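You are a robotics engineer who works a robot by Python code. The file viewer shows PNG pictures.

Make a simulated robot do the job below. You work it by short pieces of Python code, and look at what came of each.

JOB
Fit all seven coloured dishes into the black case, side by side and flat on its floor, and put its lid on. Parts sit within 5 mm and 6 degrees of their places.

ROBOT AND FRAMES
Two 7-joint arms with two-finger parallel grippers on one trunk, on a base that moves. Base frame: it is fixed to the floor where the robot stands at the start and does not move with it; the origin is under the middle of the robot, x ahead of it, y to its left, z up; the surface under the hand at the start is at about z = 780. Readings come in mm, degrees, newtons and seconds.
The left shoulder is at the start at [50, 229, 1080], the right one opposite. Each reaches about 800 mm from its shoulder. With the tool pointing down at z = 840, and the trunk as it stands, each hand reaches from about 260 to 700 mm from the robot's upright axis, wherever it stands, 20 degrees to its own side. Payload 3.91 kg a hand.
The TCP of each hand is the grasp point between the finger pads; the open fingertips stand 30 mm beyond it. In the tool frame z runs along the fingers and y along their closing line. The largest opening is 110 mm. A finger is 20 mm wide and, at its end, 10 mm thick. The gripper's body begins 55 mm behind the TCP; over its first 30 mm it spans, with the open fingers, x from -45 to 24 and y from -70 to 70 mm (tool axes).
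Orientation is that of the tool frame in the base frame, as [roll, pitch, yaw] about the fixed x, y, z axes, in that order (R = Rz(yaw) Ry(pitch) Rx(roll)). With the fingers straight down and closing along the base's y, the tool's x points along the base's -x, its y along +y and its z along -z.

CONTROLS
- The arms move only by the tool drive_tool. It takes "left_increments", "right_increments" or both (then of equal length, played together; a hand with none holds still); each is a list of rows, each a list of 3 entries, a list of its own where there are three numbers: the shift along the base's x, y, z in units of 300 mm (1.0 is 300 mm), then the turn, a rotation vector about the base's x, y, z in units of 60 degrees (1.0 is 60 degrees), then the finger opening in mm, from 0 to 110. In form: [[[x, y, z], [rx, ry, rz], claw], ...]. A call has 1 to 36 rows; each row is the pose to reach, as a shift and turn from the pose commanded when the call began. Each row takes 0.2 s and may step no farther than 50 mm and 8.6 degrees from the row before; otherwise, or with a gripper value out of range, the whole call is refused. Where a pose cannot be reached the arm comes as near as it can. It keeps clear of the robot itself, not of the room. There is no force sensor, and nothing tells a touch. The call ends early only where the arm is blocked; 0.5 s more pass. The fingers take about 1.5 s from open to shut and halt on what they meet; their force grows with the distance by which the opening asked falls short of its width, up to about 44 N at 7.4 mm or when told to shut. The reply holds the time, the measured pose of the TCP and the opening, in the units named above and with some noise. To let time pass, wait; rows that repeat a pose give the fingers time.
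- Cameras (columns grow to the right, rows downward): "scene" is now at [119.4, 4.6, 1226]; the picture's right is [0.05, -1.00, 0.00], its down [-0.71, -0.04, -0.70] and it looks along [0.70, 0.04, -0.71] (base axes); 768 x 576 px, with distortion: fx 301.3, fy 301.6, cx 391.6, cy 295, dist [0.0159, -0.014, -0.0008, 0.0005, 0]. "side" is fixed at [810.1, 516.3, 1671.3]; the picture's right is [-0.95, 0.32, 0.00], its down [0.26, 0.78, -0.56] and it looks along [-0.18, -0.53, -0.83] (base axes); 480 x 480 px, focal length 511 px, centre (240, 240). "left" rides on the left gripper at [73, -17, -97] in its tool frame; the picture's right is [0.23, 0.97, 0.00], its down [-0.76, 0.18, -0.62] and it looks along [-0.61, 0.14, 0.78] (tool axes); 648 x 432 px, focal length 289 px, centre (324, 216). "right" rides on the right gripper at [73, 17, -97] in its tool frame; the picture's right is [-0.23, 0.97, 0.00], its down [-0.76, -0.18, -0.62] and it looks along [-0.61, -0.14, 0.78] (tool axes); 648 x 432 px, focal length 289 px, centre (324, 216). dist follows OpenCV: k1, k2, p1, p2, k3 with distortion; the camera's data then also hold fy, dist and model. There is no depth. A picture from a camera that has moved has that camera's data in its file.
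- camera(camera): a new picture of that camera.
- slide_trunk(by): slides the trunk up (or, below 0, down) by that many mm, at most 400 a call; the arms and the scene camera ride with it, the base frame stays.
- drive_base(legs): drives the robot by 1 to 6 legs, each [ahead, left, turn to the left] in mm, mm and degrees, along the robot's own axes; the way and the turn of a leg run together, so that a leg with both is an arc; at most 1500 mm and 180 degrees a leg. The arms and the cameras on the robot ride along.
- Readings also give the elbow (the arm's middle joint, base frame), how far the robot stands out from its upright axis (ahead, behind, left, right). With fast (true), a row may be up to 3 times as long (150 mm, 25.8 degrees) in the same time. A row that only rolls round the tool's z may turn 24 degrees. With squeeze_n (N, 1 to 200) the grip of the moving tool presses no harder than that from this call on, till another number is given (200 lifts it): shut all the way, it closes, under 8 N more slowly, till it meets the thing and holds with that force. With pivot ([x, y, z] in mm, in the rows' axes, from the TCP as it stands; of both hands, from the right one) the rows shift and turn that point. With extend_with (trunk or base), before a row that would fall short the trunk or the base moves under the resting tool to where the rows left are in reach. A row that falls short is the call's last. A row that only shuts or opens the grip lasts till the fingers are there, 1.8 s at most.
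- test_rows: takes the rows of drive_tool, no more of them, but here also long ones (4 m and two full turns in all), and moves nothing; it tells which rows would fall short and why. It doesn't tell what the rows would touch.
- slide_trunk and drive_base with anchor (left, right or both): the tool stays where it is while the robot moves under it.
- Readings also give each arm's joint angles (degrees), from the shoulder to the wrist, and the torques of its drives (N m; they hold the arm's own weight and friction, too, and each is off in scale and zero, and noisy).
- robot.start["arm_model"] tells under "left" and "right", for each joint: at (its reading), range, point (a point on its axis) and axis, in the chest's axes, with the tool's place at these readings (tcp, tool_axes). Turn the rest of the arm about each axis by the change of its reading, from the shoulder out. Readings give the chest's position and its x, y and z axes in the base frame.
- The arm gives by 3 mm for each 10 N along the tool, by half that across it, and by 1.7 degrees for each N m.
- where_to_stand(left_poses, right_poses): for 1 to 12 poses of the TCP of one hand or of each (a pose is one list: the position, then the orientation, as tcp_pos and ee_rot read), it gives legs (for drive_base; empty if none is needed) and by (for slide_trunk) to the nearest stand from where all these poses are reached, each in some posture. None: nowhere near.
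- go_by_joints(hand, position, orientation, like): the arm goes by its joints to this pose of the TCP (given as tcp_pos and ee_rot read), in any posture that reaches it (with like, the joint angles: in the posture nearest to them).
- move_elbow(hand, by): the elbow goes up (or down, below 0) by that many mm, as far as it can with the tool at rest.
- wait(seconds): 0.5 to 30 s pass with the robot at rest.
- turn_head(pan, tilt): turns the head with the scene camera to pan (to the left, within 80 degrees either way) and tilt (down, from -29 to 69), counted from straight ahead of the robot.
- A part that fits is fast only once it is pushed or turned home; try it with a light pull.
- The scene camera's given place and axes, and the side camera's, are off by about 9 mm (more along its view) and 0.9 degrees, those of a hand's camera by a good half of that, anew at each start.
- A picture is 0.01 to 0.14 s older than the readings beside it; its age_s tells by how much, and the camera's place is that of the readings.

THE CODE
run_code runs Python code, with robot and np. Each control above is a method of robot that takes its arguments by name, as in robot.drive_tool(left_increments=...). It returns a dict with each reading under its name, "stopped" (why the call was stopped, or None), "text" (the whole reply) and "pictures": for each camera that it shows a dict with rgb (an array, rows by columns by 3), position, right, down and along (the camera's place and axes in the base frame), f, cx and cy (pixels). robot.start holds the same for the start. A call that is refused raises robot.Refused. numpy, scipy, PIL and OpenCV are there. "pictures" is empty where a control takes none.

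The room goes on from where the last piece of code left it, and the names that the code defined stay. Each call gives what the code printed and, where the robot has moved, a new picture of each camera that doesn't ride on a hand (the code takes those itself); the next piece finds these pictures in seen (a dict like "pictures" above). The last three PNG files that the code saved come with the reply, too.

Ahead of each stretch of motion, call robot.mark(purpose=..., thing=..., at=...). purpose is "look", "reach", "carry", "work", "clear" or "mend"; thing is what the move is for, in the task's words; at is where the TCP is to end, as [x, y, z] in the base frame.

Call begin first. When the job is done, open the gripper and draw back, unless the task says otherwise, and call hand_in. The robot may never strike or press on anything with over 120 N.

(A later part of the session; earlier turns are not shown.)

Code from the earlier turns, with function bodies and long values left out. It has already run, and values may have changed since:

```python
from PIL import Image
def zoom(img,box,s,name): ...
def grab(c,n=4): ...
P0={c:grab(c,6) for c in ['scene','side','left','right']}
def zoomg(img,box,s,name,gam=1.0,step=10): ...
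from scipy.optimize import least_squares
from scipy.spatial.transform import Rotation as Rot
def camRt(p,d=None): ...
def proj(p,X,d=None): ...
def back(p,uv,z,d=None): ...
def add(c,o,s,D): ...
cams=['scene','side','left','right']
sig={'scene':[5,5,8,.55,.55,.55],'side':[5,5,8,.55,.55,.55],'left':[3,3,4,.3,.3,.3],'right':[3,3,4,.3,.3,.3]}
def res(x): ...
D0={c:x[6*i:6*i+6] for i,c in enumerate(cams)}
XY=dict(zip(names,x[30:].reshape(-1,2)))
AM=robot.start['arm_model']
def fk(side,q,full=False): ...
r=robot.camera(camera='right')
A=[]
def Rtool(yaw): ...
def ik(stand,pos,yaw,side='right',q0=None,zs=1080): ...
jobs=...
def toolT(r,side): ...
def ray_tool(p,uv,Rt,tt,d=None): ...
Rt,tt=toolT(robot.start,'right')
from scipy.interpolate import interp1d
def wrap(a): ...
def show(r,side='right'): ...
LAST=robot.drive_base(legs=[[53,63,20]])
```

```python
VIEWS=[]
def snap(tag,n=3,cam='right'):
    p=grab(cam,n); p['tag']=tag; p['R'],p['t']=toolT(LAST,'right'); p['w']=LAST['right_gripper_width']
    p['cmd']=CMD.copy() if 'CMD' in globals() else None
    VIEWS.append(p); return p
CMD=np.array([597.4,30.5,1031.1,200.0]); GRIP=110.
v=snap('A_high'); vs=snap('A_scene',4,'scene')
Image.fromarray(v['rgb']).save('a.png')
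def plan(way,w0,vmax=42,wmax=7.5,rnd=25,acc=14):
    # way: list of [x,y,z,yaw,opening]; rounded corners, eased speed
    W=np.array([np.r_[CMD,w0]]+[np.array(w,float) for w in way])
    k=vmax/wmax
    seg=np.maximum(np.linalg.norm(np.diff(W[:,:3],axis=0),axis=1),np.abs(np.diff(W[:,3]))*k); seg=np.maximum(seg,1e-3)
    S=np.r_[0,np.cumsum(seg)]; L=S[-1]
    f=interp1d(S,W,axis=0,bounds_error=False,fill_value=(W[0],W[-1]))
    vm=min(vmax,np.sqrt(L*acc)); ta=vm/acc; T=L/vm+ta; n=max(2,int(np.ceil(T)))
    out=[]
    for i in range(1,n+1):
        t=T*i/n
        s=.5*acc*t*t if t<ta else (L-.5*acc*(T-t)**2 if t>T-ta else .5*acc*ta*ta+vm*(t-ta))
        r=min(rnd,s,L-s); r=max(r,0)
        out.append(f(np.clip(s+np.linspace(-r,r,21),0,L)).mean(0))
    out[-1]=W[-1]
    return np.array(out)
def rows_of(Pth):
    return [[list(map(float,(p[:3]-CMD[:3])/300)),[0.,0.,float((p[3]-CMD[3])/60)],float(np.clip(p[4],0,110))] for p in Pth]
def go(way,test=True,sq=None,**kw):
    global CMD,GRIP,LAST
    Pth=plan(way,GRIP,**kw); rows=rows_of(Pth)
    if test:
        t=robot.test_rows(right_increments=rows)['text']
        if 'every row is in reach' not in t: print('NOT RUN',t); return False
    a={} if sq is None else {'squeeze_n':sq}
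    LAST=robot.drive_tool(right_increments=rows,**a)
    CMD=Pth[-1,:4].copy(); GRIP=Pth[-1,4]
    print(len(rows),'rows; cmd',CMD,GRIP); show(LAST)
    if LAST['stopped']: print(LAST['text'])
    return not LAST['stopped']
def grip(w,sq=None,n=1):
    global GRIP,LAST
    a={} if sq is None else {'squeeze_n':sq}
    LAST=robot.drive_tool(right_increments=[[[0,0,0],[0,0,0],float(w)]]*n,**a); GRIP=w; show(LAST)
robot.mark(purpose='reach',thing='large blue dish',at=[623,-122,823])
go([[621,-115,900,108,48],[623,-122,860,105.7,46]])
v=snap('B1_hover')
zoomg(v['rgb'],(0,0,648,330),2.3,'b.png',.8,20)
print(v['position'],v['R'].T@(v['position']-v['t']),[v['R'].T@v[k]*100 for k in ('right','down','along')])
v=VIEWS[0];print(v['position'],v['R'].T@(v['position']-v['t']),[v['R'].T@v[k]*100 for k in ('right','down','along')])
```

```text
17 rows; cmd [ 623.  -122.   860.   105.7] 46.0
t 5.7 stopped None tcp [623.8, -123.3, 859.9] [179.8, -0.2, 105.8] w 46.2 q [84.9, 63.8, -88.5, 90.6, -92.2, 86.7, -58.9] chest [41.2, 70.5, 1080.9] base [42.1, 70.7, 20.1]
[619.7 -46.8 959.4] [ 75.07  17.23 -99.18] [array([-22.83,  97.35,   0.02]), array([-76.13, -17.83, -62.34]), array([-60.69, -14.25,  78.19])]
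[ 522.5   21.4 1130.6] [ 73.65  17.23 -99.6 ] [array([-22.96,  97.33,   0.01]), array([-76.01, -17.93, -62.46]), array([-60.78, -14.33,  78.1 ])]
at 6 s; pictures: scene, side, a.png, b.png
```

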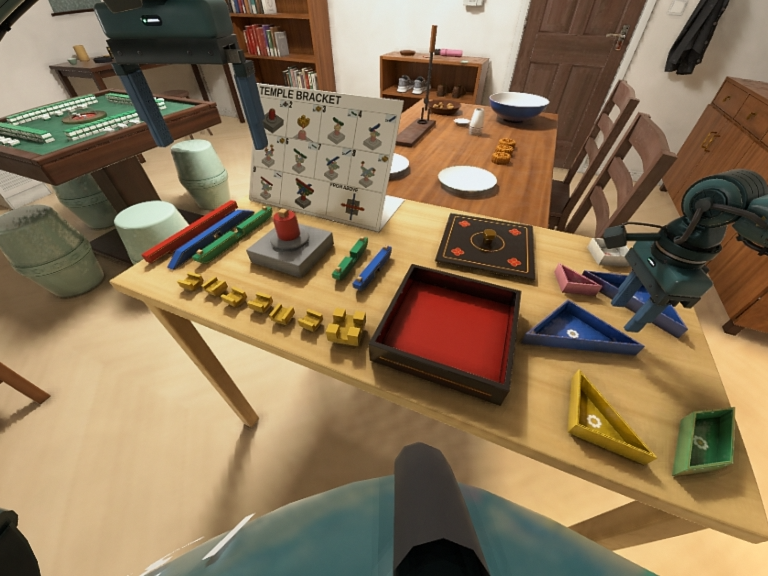

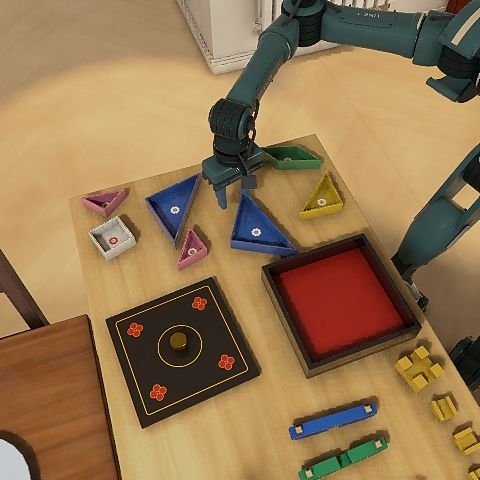

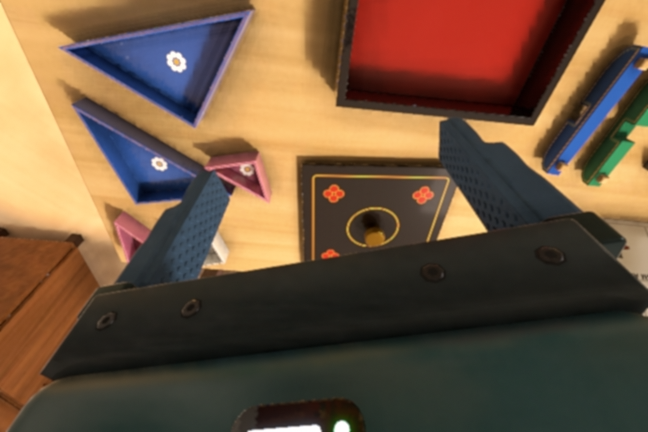

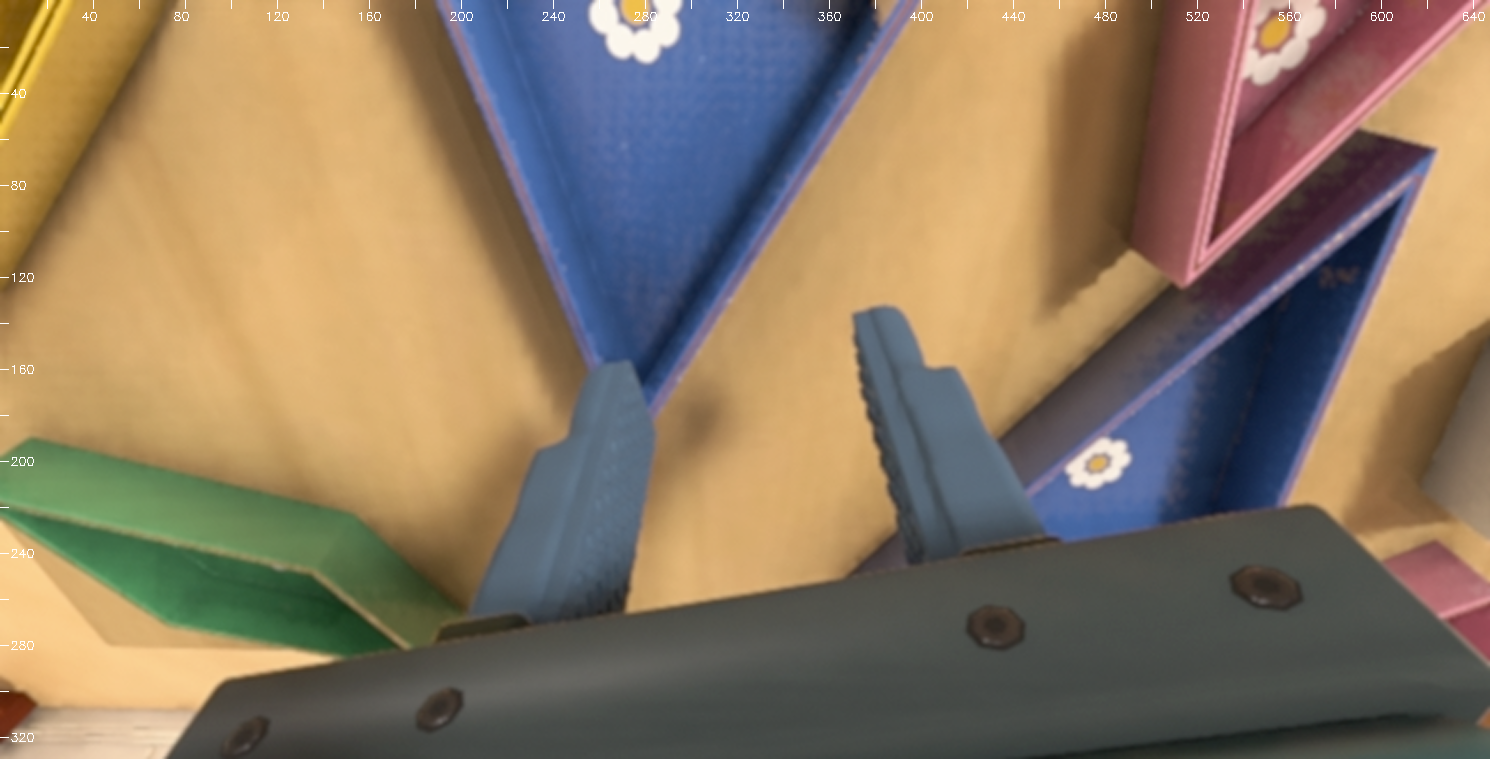

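```python
src='''
import numpy as np, cv2
from scipy.spatial.transform import Rotation as Rot
from scipy.ndimage import map_coordinates, gaussian_filter
from PIL import Image
PAR={}; PRI={}
def setp(k,v,sig=None,mu=None):
    PAR[k]=np.atleast_1d(np.array(v,float))
    PRI[k]=(np.atleast_1d(np.array(v if mu is None else mu,float)).copy(),np.ones(len(PAR[k]))*(1e3 if sig is None else np.array(sig,float)))
def rv(d): return cv2.Rodrigues(np.radians(np.array(d,float)))[0]
def inset(V,d):
    E=np.roll(V,-1,0)-V; E/=np.linalg.norm(E,axis=1)[:,None]; N=np.c_[-E[:,1],E[:,0]]; M=np.roll(N,1,0)
    return V+d*(N+M)/(1+(N*M).sum(1))[:,None]
KIND={'B1':'L','B2':'L','Y':'M','P1':'S','P2':'S','W':'Q','G':'P','C':'C','Lid':'D'}
def nominal(kind,S):
    if kind in 'LMS':
        a={'L':S/2,'M':S/8**.5,'S':S/4}[kind]; return np.array([[2*a/3,0],[-a/3,a],[-a/3,-a]])
    if kind=='Q': return np.array([[1,0],[0,1],[-1,0],[0,-1.]])*S/4
    return np.array([[3,-1],[1,1],[-3,1],[-1,-1.]])*S/8
SQ=np.array([[1,-1],[1,1],[-1,1],[-1,-1.]])
def shape(o,Q):
    k=KIND[o]
    if k=='C':
        a,b,h,f=Q['case']; return SQ*a,SQ*b,h,f,0
    if k=='D':
        a,h,l=Q['lid']; return SQ*a,None,h,None,l
    S,d,t,h,f=Q['dish']; V=nominal(k,S); return inset(V,d),inset(V,d+t),h,f,0
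def viewtool(v,Q):
    d=Q['v:'+v['tag']]; return rv(d[3:])@v['Rm'],v['tm']+d[:3]
def viewcam(v,Q):
    c=Q['cam:'+v['name']]
    if v['name']=='right':
        Rt,tt=viewtool(v,Q); R=Q['_XR'].reshape(3,3)@Rt.T; t=tt+Rt@Q['_Xt']
    else:
        R=np.array([v['right'],v['down'],v['along']]); U,_,Vt=np.linalg.svd(R); R=U@Vt; t=np.array(v['position'],float)
        if v['name']!='side':
            d=Q['v:'+v['tag']]; R=R@rv(d[3:]).T; t=t+d[:3]
    return rv(c[3:6])@R,t+R.T@c[:3]
def pr(v,Q,X,cam=None):
    R,t=cam or viewcam(v,Q); Y=(X-t)@R.T; z=np.maximum(Y[:,2],1); x=Y[:,0]/z; y=Y[:,1]/z
    if 'dist' in v:
        k1,k2,p1,p2,k3=v['dist']; r2=np.minimum(x*x+y*y,4); g=1+k1*r2+k2*r2**2
        x,y=x*g+2*p1*x*y+p2*(r2+2*x*x), y*g+p1*(r2+2*y*y)+2*p2*x*y
    s=1+Q['cam:'+v['name']][6]/100
    return np.c_[s*v['f']*x+v['cx'],s*v.get('fy',v['f'])*y+v['cy']]
FLIP=np.diag([1.,-1,-1])
def objT(key,v,Q):
    p=Q[key]
    if key.startswith('h:'):   # held: pose in the flipped tool frame
        Rt,tt=viewtool(v,Q); Rf=Rt@FLIP
        return Rf@rv([p[4],p[5],0])@rv([0,0,p[2]]),tt+Rf@np.array([p[0],p[1],p[3]])
    z=Q['zt'][0]+(Q['case'][3] if key.startswith('i:') else 0)+(Q['case'][2]-Q['lid'][2] if key.startswith('o:') else 0)
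    return rv([0,0,p[2]]),np.array([p[0],p[1],z])
def edges(o,Q):
    O,I,h,f,l=shape(o,Q); n=len(O); E=[]
    def z(V,zz): return np.c_[V,np.full(len(V),zz)]
    rings=[('ot',z(O,h)),('ob',z(O,l))]+([('it',z(I,h)),('if',z(I,f))] if I is not None else [])
    for nm,V in rings:
        for i in range(n): E.append((nm,i,V[i],V[(i+1)%n]))
    for i in range(n): E.append(('ov',i,np.r_[O[i],l],np.r_[O[i],h]))
    return E
def quads(o,Q,R,t):
    O,I,h,f,l=shape(o,Q); out=[]
    for V in ([O,I] if I is not None else [O]):
        for i in range(len(V)):
            a=np.r_[V[i],l]; b=np.r_[V[(i+1)%len(V)],l]
            out.append((R@a+t,R@(b-a),R@np.array([0,0,h-l])))
    return out
def hidden(X,c,qs):
    D=X-c; L=np.linalg.norm(D,axis=1); hid=np.zeros(len(X),bool)
    for a,u,w in qs:
        n=np.cross(u,w); den=D@n; den[np.abs(den)<1e-9]=1e-9; s=((a-c)@n)/den; H=c+D*s[:,None]-a
        al=H@u/(u@u); be=H@w/(w@w)
        hid|=(s>0)&((1-s)*L>.3)&(al>=0)&(al<=1)&(be>=-.02)&(be<=1)
    return hid
def mask(v,Q):
    H,W=v['rgb'].shape[:2]; m=np.zeros((H,W),np.uint8)
    if v['name']=='right':
        cv2.fillPoly(m,[np.array([[95,292],[570,214],[648,290],[648,432],[0,432],[38,372]],np.int32)],1)
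        Rt,tt=viewtool(v,Q)
        for sg in (1,-1):
            for (xx,th,z0,z1) in [(10.3,10,0,30),(11,15.5,-45,4),(13,18,-60,-42)]:
                B=np.array([[a,sg*(v['w']/2+b),c] for a in(-xx,xx) for b in (0,th) for c in (z0,z1)])
                cv2.fillConvexPoly(m,cv2.convexHull(np.round(pr(v,Q,B@Rt.T+tt)).astype(np.int32)),1)
    for pl in v.get('block',[]): cv2.fillPoly(m,[np.array(pl,np.int32)],1)
    return cv2.dilate(m,np.ones((9,9),np.uint8))
def samples(v,Q,step=5):
    cam=viewcam(v,Q); qs=[]; T={}
    for o,key in v['objs'].items(): T[o]=objT(key,v,Q); qs+=quads(o,Q,*T[o])
    m=mask(v,Q); H,W=m.shape; out=[]
    for o,key in v['objs'].items():
        R,t=T[o]; O,I,h,f,l=shape(o,Q); n=len(O); cl=R.T@(cam[1]-t)
        e=np.roll(O,-1,0)-O; No=np.c_[e[:,1],-e[:,0]]/np.linalg.norm(e,axis=1)[:,None]; front=((cl[:2]-O)*No).sum(1)
        for j,(nm,i,a,b) in enumerate(edges(o,Q)):
            if nm=='ob' and front[i]<0: continue
            if nm=='if' and front[i]>-3: continue
            if nm=='ov' and front[i]*front[i-1]>0: continue
            ss=np.linspace(0,1,200); X=(a+np.outer(ss,b-a))@R.T+t
            ok=((X-cam[1])@cam[0][2])>30
            if ok.sum()<5: continue
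            ss=ss[ok];X=X[ok]; uv=pr(v,Q,X,cam); cum=np.r_[0,np.cumsum(np.linalg.norm(np.diff(uv,axis=0),axis=1))]
            st=step if v['name']=='right' else 3
            if cum[-1]<7: continue
            s=np.interp(np.arange(3,min(cum[-1]-3,3000),st),cum,ss)
            X=(a+np.outer(s,b-a))@R.T+t; uv=pr(v,Q,X,cam); tg=pr(v,Q,X+.001*R@(b-a),cam)-uv; tg/=np.linalg.norm(tg,axis=1)[:,None]+1e-12
            ok=(uv[:,0]>4)&(uv[:,0]<W-4)&(uv[:,1]>4)&(uv[:,1]<H-4)
            ok[ok]=m[uv[ok,1].astype(int),uv[ok,0].astype(int)]==0
            if ok.any(): ok[ok]=~hidden(X[ok],cam[1],qs)
            if ok.sum()<2: continue
            nr=np.c_[-tg[:,1],tg[:,0]]
            # width of the rim in the picture
            sep=None
            if nm in('ot','it') and I is not None:
                dv=np.r_[No[i],0]*(np.linalg.norm(((O[i]-I[i])*No[i]).sum()))*(1 if nm=='it' else -1)
                sep=((pr(v,Q,X+R@dv,cam)-uv)*nr).sum(1)[ok]
            out.append(dict(o=o,j=j,nm=nm,i=i,front=front[i]>0,s=s[ok],uv=uv[ok],n=nr[ok],sep=sep))
    return out
def prep(v):
    if 'lab' not in v:
        g=v['rgb'].astype(np.float32)/255
        v['lab']=[gaussian_filter(g[...,c]*255,.5) for c in range(3)]
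    return v['lab']
def match(v,Q,rad=3,thr=2.5,use=None):
    ims=prep(v); S=samples(v,Q); out=[]; d=np.arange(-rad-1,rad+1.01,.25)
    for e in S:
        if use is not None and not use(v,e): continue
        uv,n=e['uv'],e['n']; tg=np.c_[n[:,1],-n[:,0]]
        prof=0
        for k in (-1.5,0,1.5):
            Pn=uv[:,None,:]+k*tg[:,None,:]+d[None,:,None]*n[:,None,:]-.5
            prof=prof+np.stack([map_coordinates(im,[Pn[...,1],Pn[...,0]],order=1,mode='nearest') for im in ims],-1)/3
        g=np.linalg.norm(prof[:,4:]-prof[:,:-4],axis=-1); dd=d[2:-2]
        g=gaussian_filter(g,(0,1.0))
        pk=np.zeros_like(g,bool); pk[:,1:-1]=(g[:,1:-1]>g[:,:-2])&(g[:,1:-1]>=g[:,2:])
        sc=np.where(pk&(g>thr),g*np.exp(-.5*(dd/(.6*rad))**2),0)
        if e['sep'] is not None:
            sep=e['sep']; res=np.abs(sep)>2.5
            bad=(dd[None,:]*np.sign(sep)[:,None]>np.maximum(np.abs(sep)/2,rad-1.5)[:,None])
            sc[bad]=0
            if e['nm']=='it' or e['front']: sc[~res]=0
        k=sc.argmax(1); ok=sc.max(1)>0; k=np.clip(k,1,len(dd)-2); r=np.arange(len(k))
        a,b,c=g[r,k-1],g[r,k],g[r,k+1]; off=dd[k]+.25*np.clip(.5*(a-c)/(a-2*b+c-1e-9),-1,1)
        if ok.sum()<2: continue
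        w=np.clip(b/12,.25,1)
        out.append(dict(o=e['o'],j=e['j'],nm=e['nm'],i=e['i'],front=e['front'],s=e['s'][ok],m=(uv+off[:,None]*n)[ok],n=n[ok],w=w[ok]/np.sqrt(max(1,ok.sum()/6)),off=off[ok]))
    v['M']=out; return out
def vres(v,Q,raw=False):
    cam=viewcam(v,Q); Xs=[];cache={}
    M=v.get('M',[]); r=[]
    for e in M:
        o=e['o']
        if o not in cache: cache[o]=(edges(o,Q),objT(v['objs'][o],v,Q))
        E,(R,t)=cache[o]; _,_,a,b=E[e['j']]; Xs.append((a+np.outer(e['s'],b-a))@R.T+t)
    if Xs:
        d=((pr(v,Q,np.vstack(Xs),cam)-np.vstack([e['m'] for e in M]))*np.vstack([e['n'] for e in M])).sum(1)
        r.append(d)
    for key,X,uv,sg in v.get('pts',[]):
        if key=='tool': R,t=viewtool(v,Q)
        else: R,t=objT(v['objs'][key],v,Q)
        Xl=X(Q) if callable(X) else np.array(X,float)
        r.append(pr(v,Q,(R@Xl+t)[None],cam)[0]-uv)
    return np.concatenate(r) if r else np.zeros(0)
def vw(v):
    return np.concatenate([e['w']/.6 for e in v.get('M',[])]+[np.ones(2)/p[3] for p in v.get('pts',[])]+[np.zeros(0)])
def vkeys(v):
    return ['cam:'+v['name'],'v:'+v['tag'],'dish','case','lid','zt']+list(v['objs'].values())
def solve(views,free=None,it=3,c=.7):
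    keys=[]
    for v in views:
        for k in vkeys(v):
            if k in PAR and k not in keys and (free is None or free(k)): keys.append(k)
    ix={};n=0
    for k in keys: ix[k]=slice(n,n+len(PAR[k])); n+=len(PAR[k])
    for _ in range(it):
        H=np.zeros((n,n)); g=np.zeros(n)
        for v in views:
            r=vres(v,PAR)
            if not len(r): continue
            w=vw(v)/np.sqrt(1+(r/c)**2); cols=[];J=[]
            for k in dict.fromkeys(vkeys(v)):
                if k not in ix: continue
                for i in range(len(PAR[k])):
                    PAR[k][i]+=1e-3; J.append((vres(v,PAR)-r)/1e-3); PAR[k][i]-=1e-3; cols.append(ix[k].start+i)
            if not cols: continue
            J=np.array(J).T*w[:,None]; H[np.ix_(cols,cols)]+=J.T@J; g[cols]+=J.T@(r*w)
        for k in keys:
            mu,sg=PRI[k]; I=np.arange(n)[ix[k]]; H[I,I]+=1/sg**2; g[I]+=(PAR[k]-mu)/sg**2
        dx=-np.linalg.solve(H,g)
        for k in keys: PAR[k]+=dx[ix[k]]
    sd=np.sqrt(np.diag(np.linalg.inv(H)))
    return {k:sd[ix[k]] for k in keys}
def overlay(v,name,box=None,s=2.3,gam=.75,pts=True):
    H,W=v['rgb'].shape[:2]; x0,y0,x1,y1=box or ((0,0,W,330) if v['name']=='right' else (0,0,W,H))
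    im=(255*(v['rgb'][y0:y1,x0:x1]/255.)**gam).astype(np.uint8); im=np.ascontiguousarray(cv2.resize(im,None,fx=s,fy=s,interpolation=cv2.INTER_CUBIC))
    def dot(p,col,r):
        q=((np.array(p)-[x0,y0])*s-.5)*16; cv2.circle(im,(int(q[0]),int(q[1])),int(r*16),col,-1,cv2.LINE_AA,4)
    for e in samples(v,PAR):
        for p in e['uv']: dot(p,(0,255,255) if e['nm'] in('ot','ob','ov') else (255,255,255),1.1)
    for key,X,uv,sg in v.get('pts',[]):
        R,t=viewtool(v,PAR) if key=='tool' else objT(v['objs'][key],v,PAR)
        dot(pr(v,PAR,(R@(X(PAR) if callable(X) else np.array(X,float))+t)[None])[0],(255,0,0),2)
    Image.fromarray(im).save(name)
'''
open('vis.py','w').write(src); exec(src)
v=VIEWS[2]
sc=snap('B1_scene',4,'scene'); sd=snap('B1_side',4,'side')
zoomg(sc['rgb'],(500,230,750,490),4,'a.png',.8)
zoomg(sd['rgb'],(190,140,360,290),6,'b.png',.8)
print(back(sd,[[244,192],[230,238.5],[295,250]],806,D0['side']))
```

```text
[[ 591.99 -151.32  806.  ]
 [ 658.28  -45.6   806.  ]
 [ 544.16   23.89  806.  ]]
at 6 s; pictures: a.png, b.png
```

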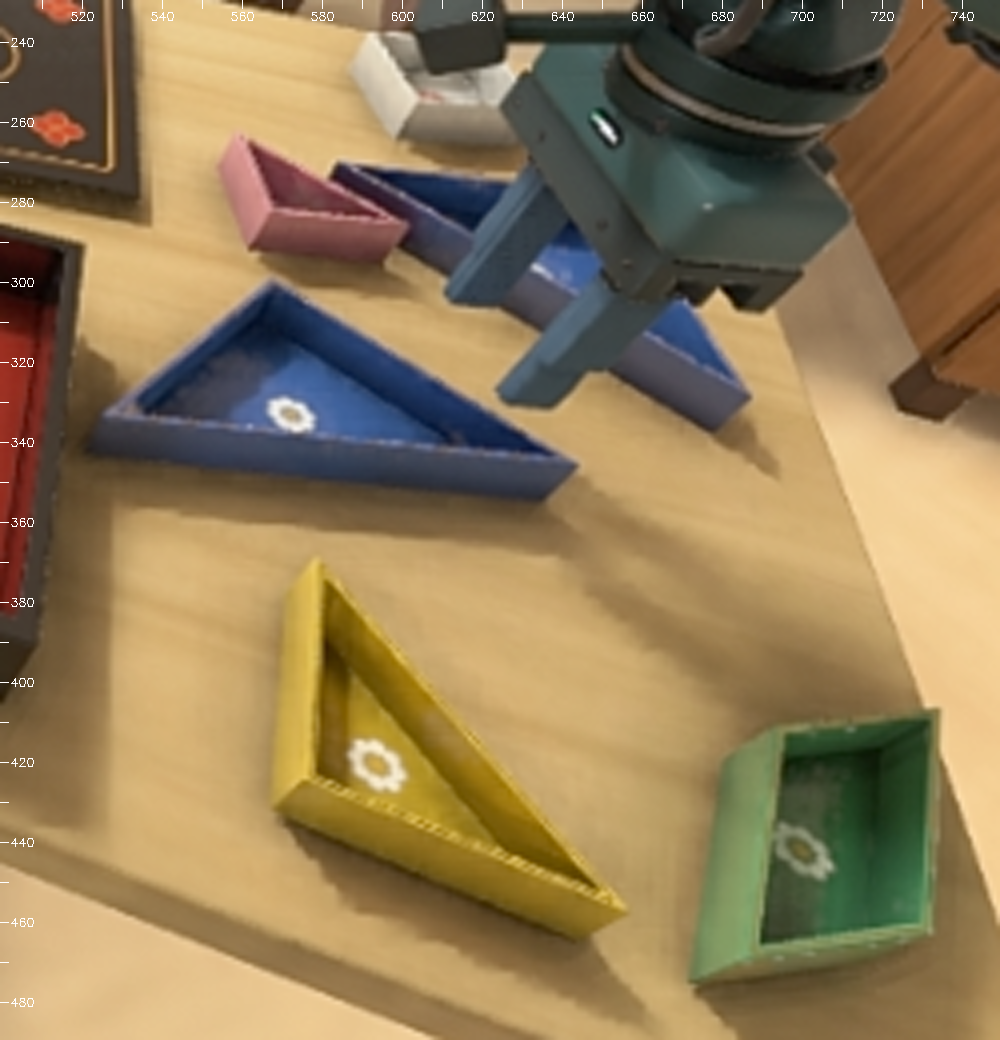

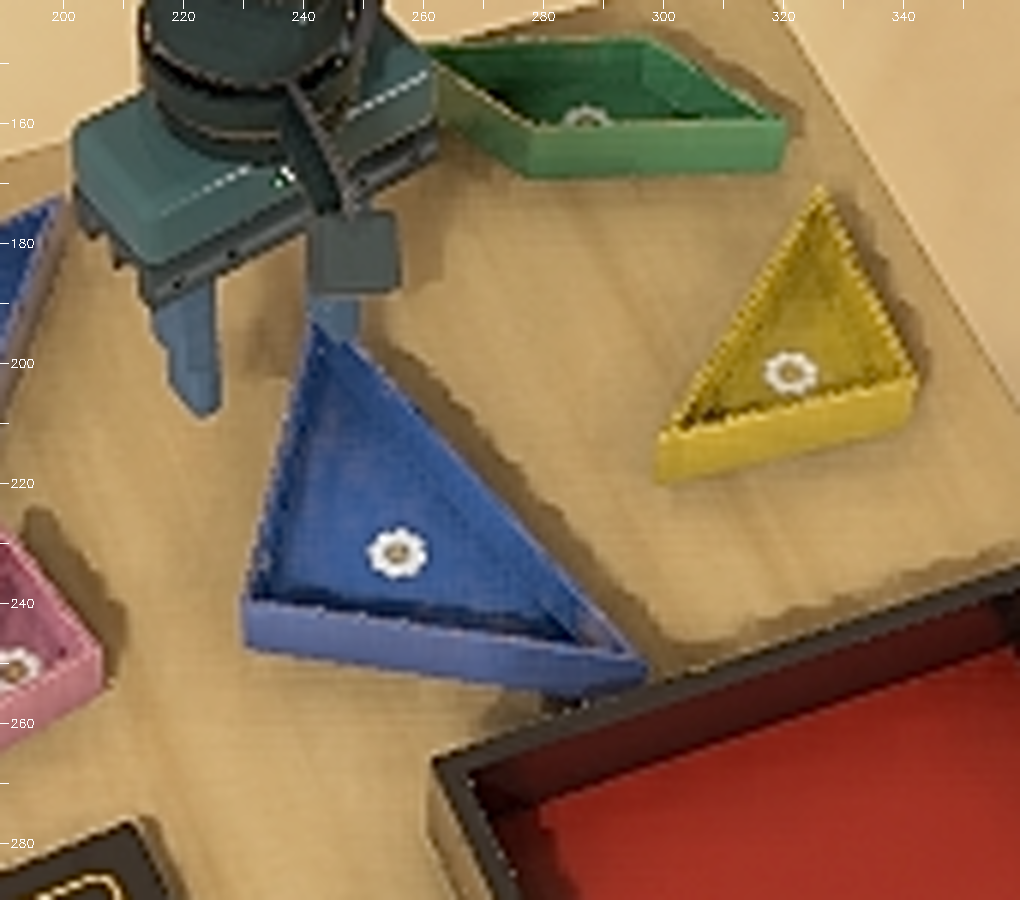

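```python
def pose_from(names,kind):
    V=np.array([XY[n] if isinstance(n,str) else n for n in names]); c=V.mean(0)
    if kind in 'LMS':
        d=V[0]-(V[1]+V[2])/2; return [c[0],c[1],np.degrees(np.arctan2(d[1],d[0]))]
    return c
setp('dish',[200,1.25,2.5,26,3],[3,1,1,2,1.5]); setp('case',[108.3,100.3,46.5,10],[2,2,3,3]); setp('lid',[108.3,12,6],[2,3,2]); setp('zt',[780],[2])
setp('B1@0',pose_from(['B1r','B1a','B1b'],'L')); setp('B2@0',pose_from(['B2r','B2a','B2b'],'L')); setp('Y@0',pose_from(['Yr','Ya','Yb'],'M'))
setp('P1@0',pose_from(['P1r','P1a','P1b'],'S')); setp('P2@0',pose_from(['P2r','P2a','P2b'],'S'))
setp('W@0',[886,-135.6,64.5]); setp('G@0',[459.8,-223.5,-17]); setp('C@0',[512.3,154.9,1.65]); setp('Lid@0',[813.4,139.4,6.0])
setp('B1@1',pose_from(list(back(sd,[[230,239.3],[297.5,249],[241.5,192.5]],806.4,D0['side'])[:,:2]),'L')); print(PAR['B1@1'])
for c in cams: setp('cam:'+c,np.r_[D0[c],0],sig[c]+[.3],mu=np.zeros(7))
rr=P0['right']; rr['tag']='start_r'; rr['R'],rr['t']=toolT(robot.start,'right'); rr['w']=109.9; rr['cmd']=None
RV=[rr,VIEWS[0],VIEWS[2]]
PAR['_Xt']=np.mean([v['R'].T@(v['position']-v['t']) for v in RV],0)
M=np.mean([np.array([v['right'],v['down'],v['along']])@v['R'] for v in RV],0); U,_,Vt=np.linalg.svd(M); PAR['_XR']=(U@Vt).ravel()
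STATE={o:o+'@0' for o in KIND}
def reg(v,state=None):
    v['objs']=dict(state or STATE)
    if v['name']=='right':
        Rc=camRt(v)[0].T@PAR['_XR'].reshape(3,3)
        v['Rm']=Rot.from_matrix([Rc,v['R']]).mean().as_matrix()
        v['tm']=(v['t']+v['position']-v['Rm']@PAR['_Xt'])/2
        setp('v:'+v['tag'],np.zeros(6),[.45]*3+[.07]*3)
    elif v['name']!='side': setp('v:'+v['tag'],np.zeros(6),[.6]*3+[.1]*3)
    return v
for c in ['scene','side','left']: P0[c]['tag']='start_'+c
ALL=[reg(P0['scene']),reg(P0['side']),reg(P0['left']),reg(rr),reg(VIEWS[0]),reg(VIEWS[1])]
STATE['B1']='B1@1'
ALL+=[reg(VIEWS[2]),reg(sc),reg(sd)]
P0['left']['block']=[[[186,130],[215,130],[217,172],[160,265],[648,330],[648,432],[0,432],[0,270],[20,262],[70,232],[147,158],[168,157]]]
sc['block']=[[[600,225],[768,170],[768,260],[700,290],[660,312],[640,334],[622,332],[622,310],[608,305],[625,255],[600,248]]]
sd['block']=[[[200,100],[265,100],[265,170],[258,190],[250,198],[240,192],[228,210],[214,210],[200,180]]]
rr['pts']=[('tool',[10,-55,30],np.array([214.0,170.1]),.7),('tool',[-10,-55,30],np.array([229.9,199.7]),.7),('tool',[10,55,30],np.array([439.6,121.5]),.9),('tool',[-10,55,30],np.array([437.8,158]),1.2)]
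import time; t0=time.time()
for rad in (5,3.5,2.5,2,2):
    for v in ALL: match(v,PAR,rad)
    SD=solve(ALL,it=2,c=rad/4)
print(time.time()-t0)
for k in SD: print(k,PAR[k],SD[k])
for v in ALL: print(v['tag'],len(vres(v,PAR)),np.median(np.abs(vres(v,PAR))))
print(vres(rr,PAR)[-8:])
overlay(VIEWS[2],'a.png'); overlay(VIEWS[0],'b.png'); overlay(sc,'c.png',(360,200,750,490),3.6)
```

```text
[598.43 -57.14  12.72]
58.74797749519348
cam:scene [-4.01  2.41  5.74 -0.18 -0.68  0.24 -0.15] [0.95 0.89 1.42 0.08 0.09 0.09 0.2 ]
v:start_scene [ 0.07  0.12 -0.26 -0.   -0.01 -0.  ] [0.5  0.52 0.49 0.07 0.07 0.06]
dish [198.62   0.92   2.4   26.78   2.58] [0.69 0.11 0.07 0.14 0.19]
case [108.85 100.6   47.1    9.67] [0.21 0.21 0.26 0.39]
lid [108.9   11.97  12.  ] [0.23 0.35 0.41]
zt [779.26] [0.87]
B1@0 [ 611.72 -127.19   15.6 ] [0.45 0.42 0.13]
B2@0 [ 742.09 -174.49  -32.1 ] [0.58 0.52 0.15]
Y@0 [434.17 -87.74 132.29] [0.5  0.46 0.18]
P1@0 [736.36 -56.96 150.17] [0.56 0.5  0.26]
P2@0 [ 882.08 -237.65   84.34] [0.84 0.75 0.38]
W@0 [ 884.02 -139.83   63.39] [0.79 0.69 0.47]
G@0 [ 458.9  -224.67  -17.23] [0.53 0.48 0.17]
C@0 [512.82 152.65   1.41] [0.59 0.57 0.11]
Lid@0 [814.63 135.48   5.68] [0.78 0.7  0.14]
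cam:side [-4.95  1.43  6.4   0.37  0.62 -0.72 -0.12] [1.72 1.52 3.03 0.08 0.09 0.08 0.25]
cam:left [-0.95 -1.86  0.88  0.26  0.51 -0.36 -0.08] [1.03 1.12 1.49 0.13 0.13 0.12 0.26]
v:start_left [-0.04 -0.05 -0.06 -0.01 -0.03 -0.07] [0.59 0.59 0.59 0.1  0.1  0.1 ]
cam:right [-2.43  3.84  3.53  0.34 -0.49 -0.11 -0.3 ] [0.4  0.38 0.86 0.08 0.08 0.08 0.18]
v:start_r [ 0.3  -0.27 -0.27 -0.05  0.01 -0.01] [0.38 0.39 0.35 0.06 0.06 0.05]
v:A_high [-0.23  0.14  0.34  0.03  0.01  0.04] [0.38 0.38 0.33 0.06 0.06 0.05]
v:A_scene [ 0.03  0.02  0.05 -0.02 -0.   -0.01] [0.44 0.49 0.46 0.07 0.06 0.06]
v:B1_hover [-0.1   0.15  0.05 -0.02 -0.04 -0.02] [0.4  0.4  0.35 0.06 0.06 0.05]
B1@1 [596.51 -60.52  15.09] [0.45 0.43 0.17]
v:B1_scene [-0.08 -0.1   0.16  0.   -0.01  0.  ] [0.45 0.49 0.47 0.07 0.06 0.06]
start_scene 792 0.22614566542321102
start_side 990 0.17234223956075428
start_left 795 0.17941265056261677
start_r 327 0.22915185466892488
A_high 615 0.3725497704294768
A_scene 989 0.18595831818776157
B1_hover 645 0.3722330681500208
B1_scene 881 0.17588684222869785
B1_side 979 0.1852213631757518
[ 1.54 -0.21  2.2   1.24 -1.46 -0.   -0.42  1.92]
at 6 s; pictures: a.png, b.png, c.png
```

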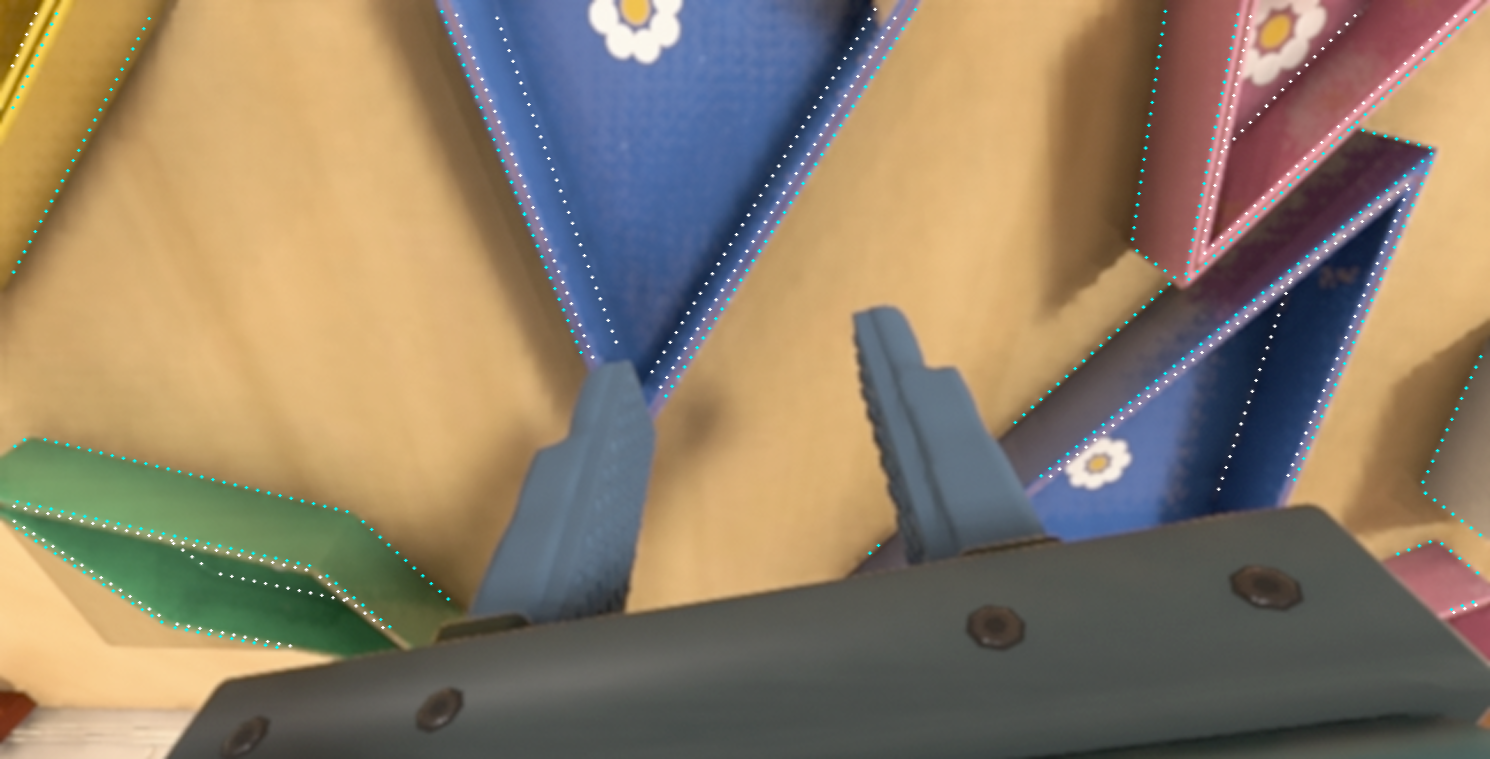

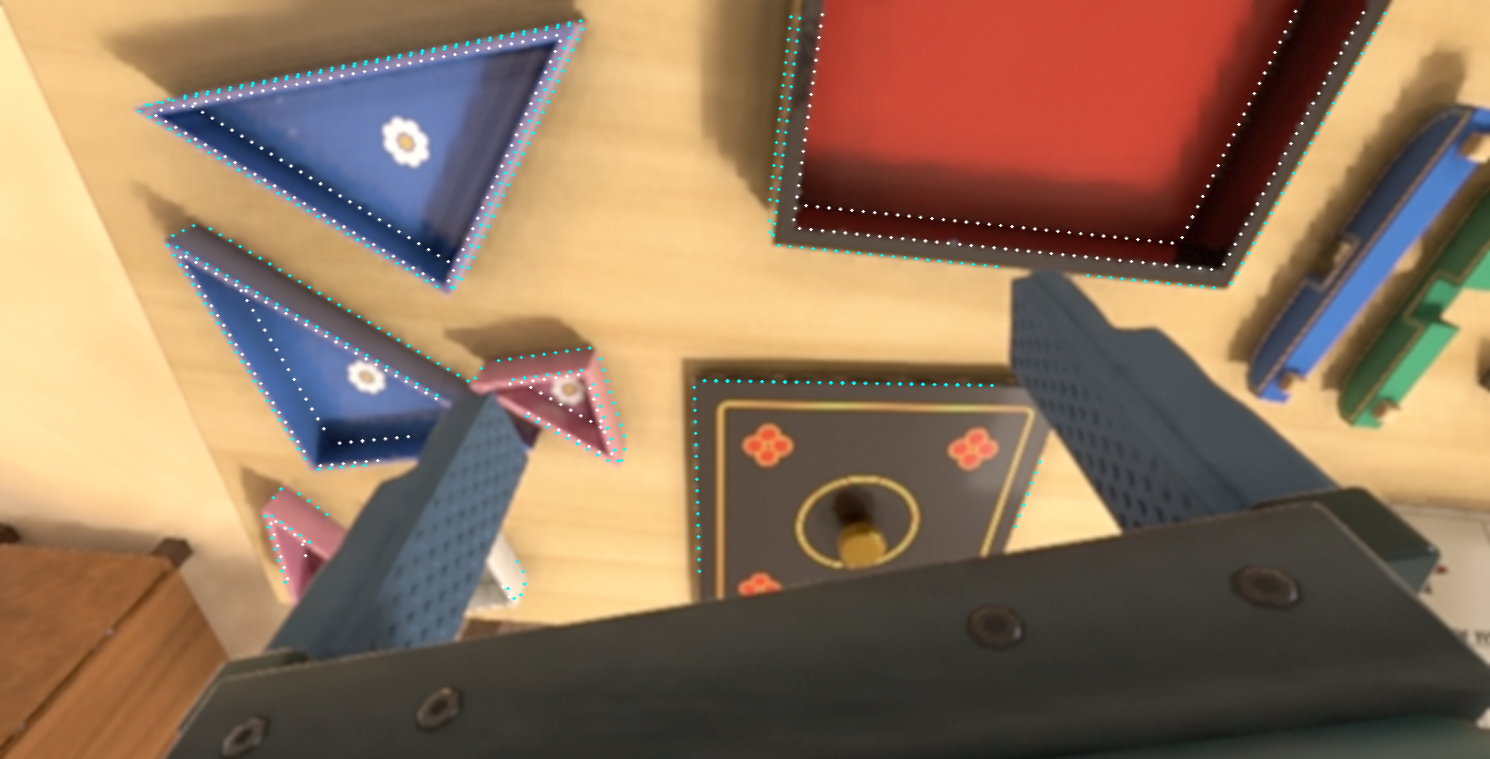

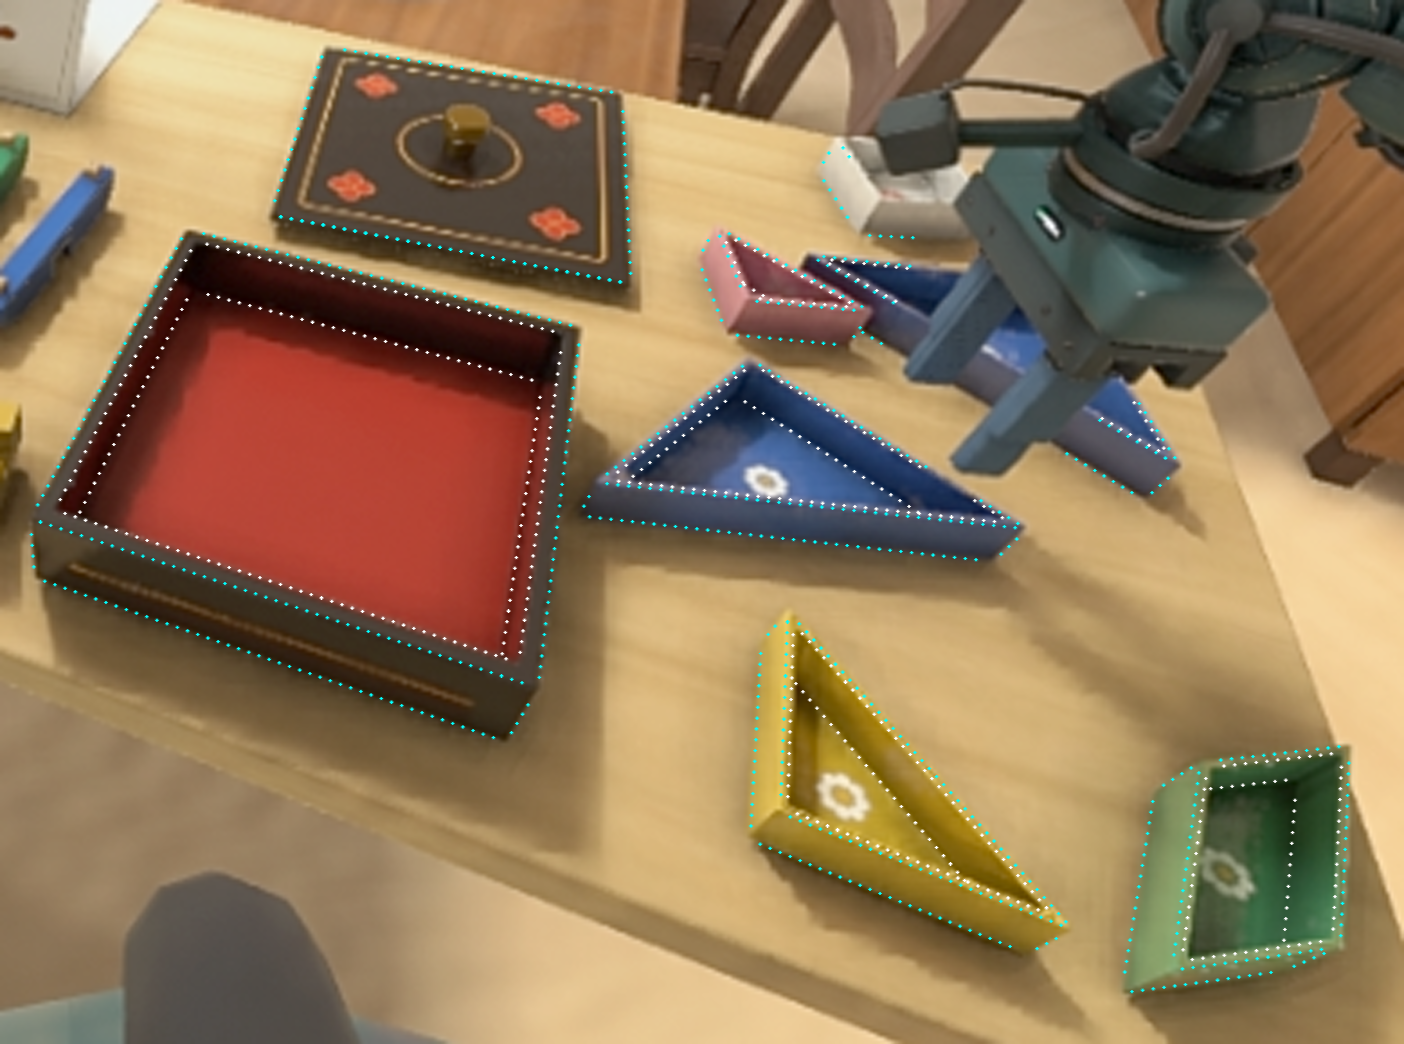

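```python
def gripinfo(o):
    O,I,h,f,_=shape(o,PAR); k=KIND[o]
    if k in 'LMS': a,b=I[1,0],I[0,0]-10; return (a+b)/2,b-a-20
    if k=='Q': return 0,2*I[0,0]-40
    return 0,2*I[1,1]-20
for o in ['B1','Y','P1','W','G']: print(o,gripinfo(o))
def dirv(a): return np.array([np.cos(np.radians(a)),np.sin(np.radians(a))])
p=PAR['B1@1']; c,w=gripinfo('B1'); g=p[:2]+c*dirv(p[2]); yaw=p[2]+90
robot.mark(purpose='reach',thing='large blue dish',at=[float(g[0]),float(g[1]),823.])
go([[g[0],g[1],856,yaw,50],[g[0],g[1],823,yaw,50]],rnd=12,acc=10)
v=reg(snap('B1_in'))
for rad in (4,2.5,2):
    match(v,PAR,rad); solve([v],free=lambda k:k.startswith('v:'),it=2,c=rad/4)
print(PAR['v:B1_in'],np.median(np.abs(vres(v,PAR))))
overlay(v,'a.png')
```

```text
B1 (np.float64(10.864651268360273), np.float64(61.29993698729808))
Y (np.float64(6.01669622275503), np.float64(32.21220671366663))
P1 (np.float64(2.5886743351200243), np.float64(11.644075387856589))
W (0, np.float64(49.925331791057644))
G (0, np.float64(23.01868058409704))
7 rows; cmd [607.   -57.69 823.   105.09] 50.0
t 7.8 stopped None tcp [608.4, -57.0, 823.7] [179.9, 0.0, 105.3] w 49.3 q [80.8, 56.1, -89.3, 92.3, -95.4, 83.1, -48.8] chest [41.2, 70.6, 1080.9] base [42.1, 70.7, 20.1]
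[-0.16 -0.42 -0.36  0.08 -0.06  0.01] 0.6687149132071453
at 8 s; pictures: scene, side, a.png
```

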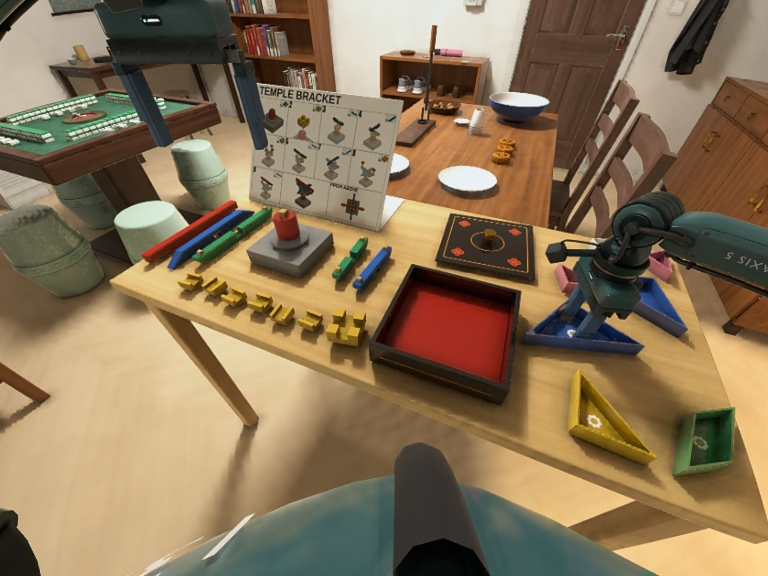

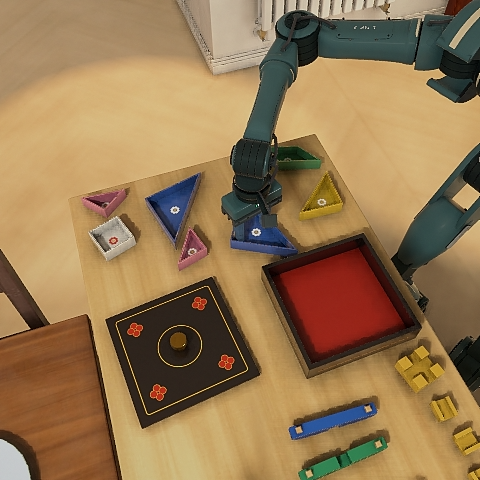

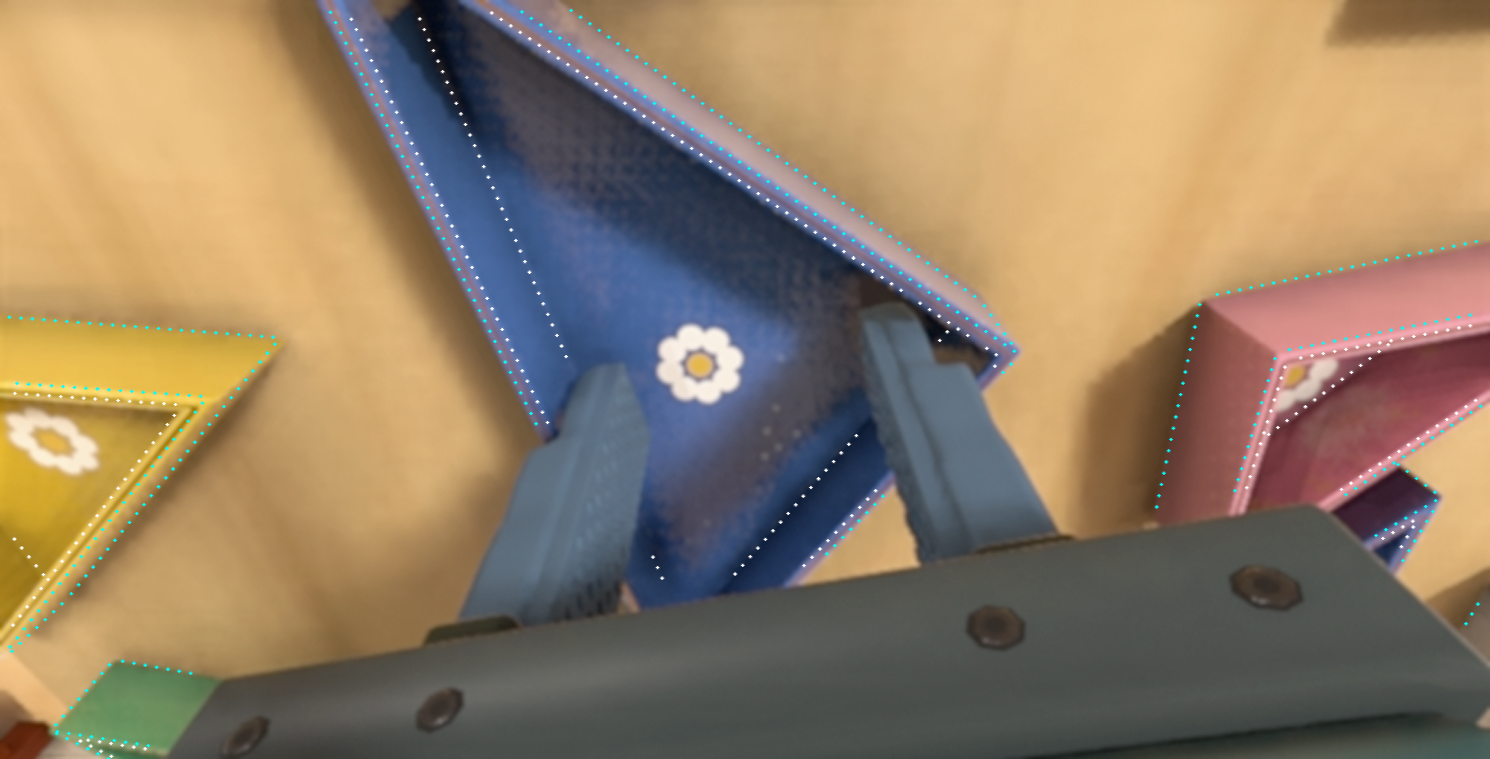

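```python
ALL.append(v)
robot.mark(purpose='reach',thing='large blue dish',at=[float(g[0]),float(g[1]),823.])
grip(67)
v=snap('B1_grip')
zoomg(v['rgb'],(120,0,520,290),3.6,'a.png',.7,20)
print(LAST['right_joint torques'])
```

```text
t 13.0 stopped None tcp [608.5, -57.0, 823.6] [179.8, -0.1, 105.4] w 62.5 q [80.8, 56.1, -89.3, 92.3, -95.4, 83.1, -48.9] chest [41.3, 70.6, 1080.9] base [42.1, 70.7, 20.1]
[14.59, 1.16, 7.24, 1.09, 0.18, 0.02, 0.0]
at 13 s; pictures: scene, side, a.png
```

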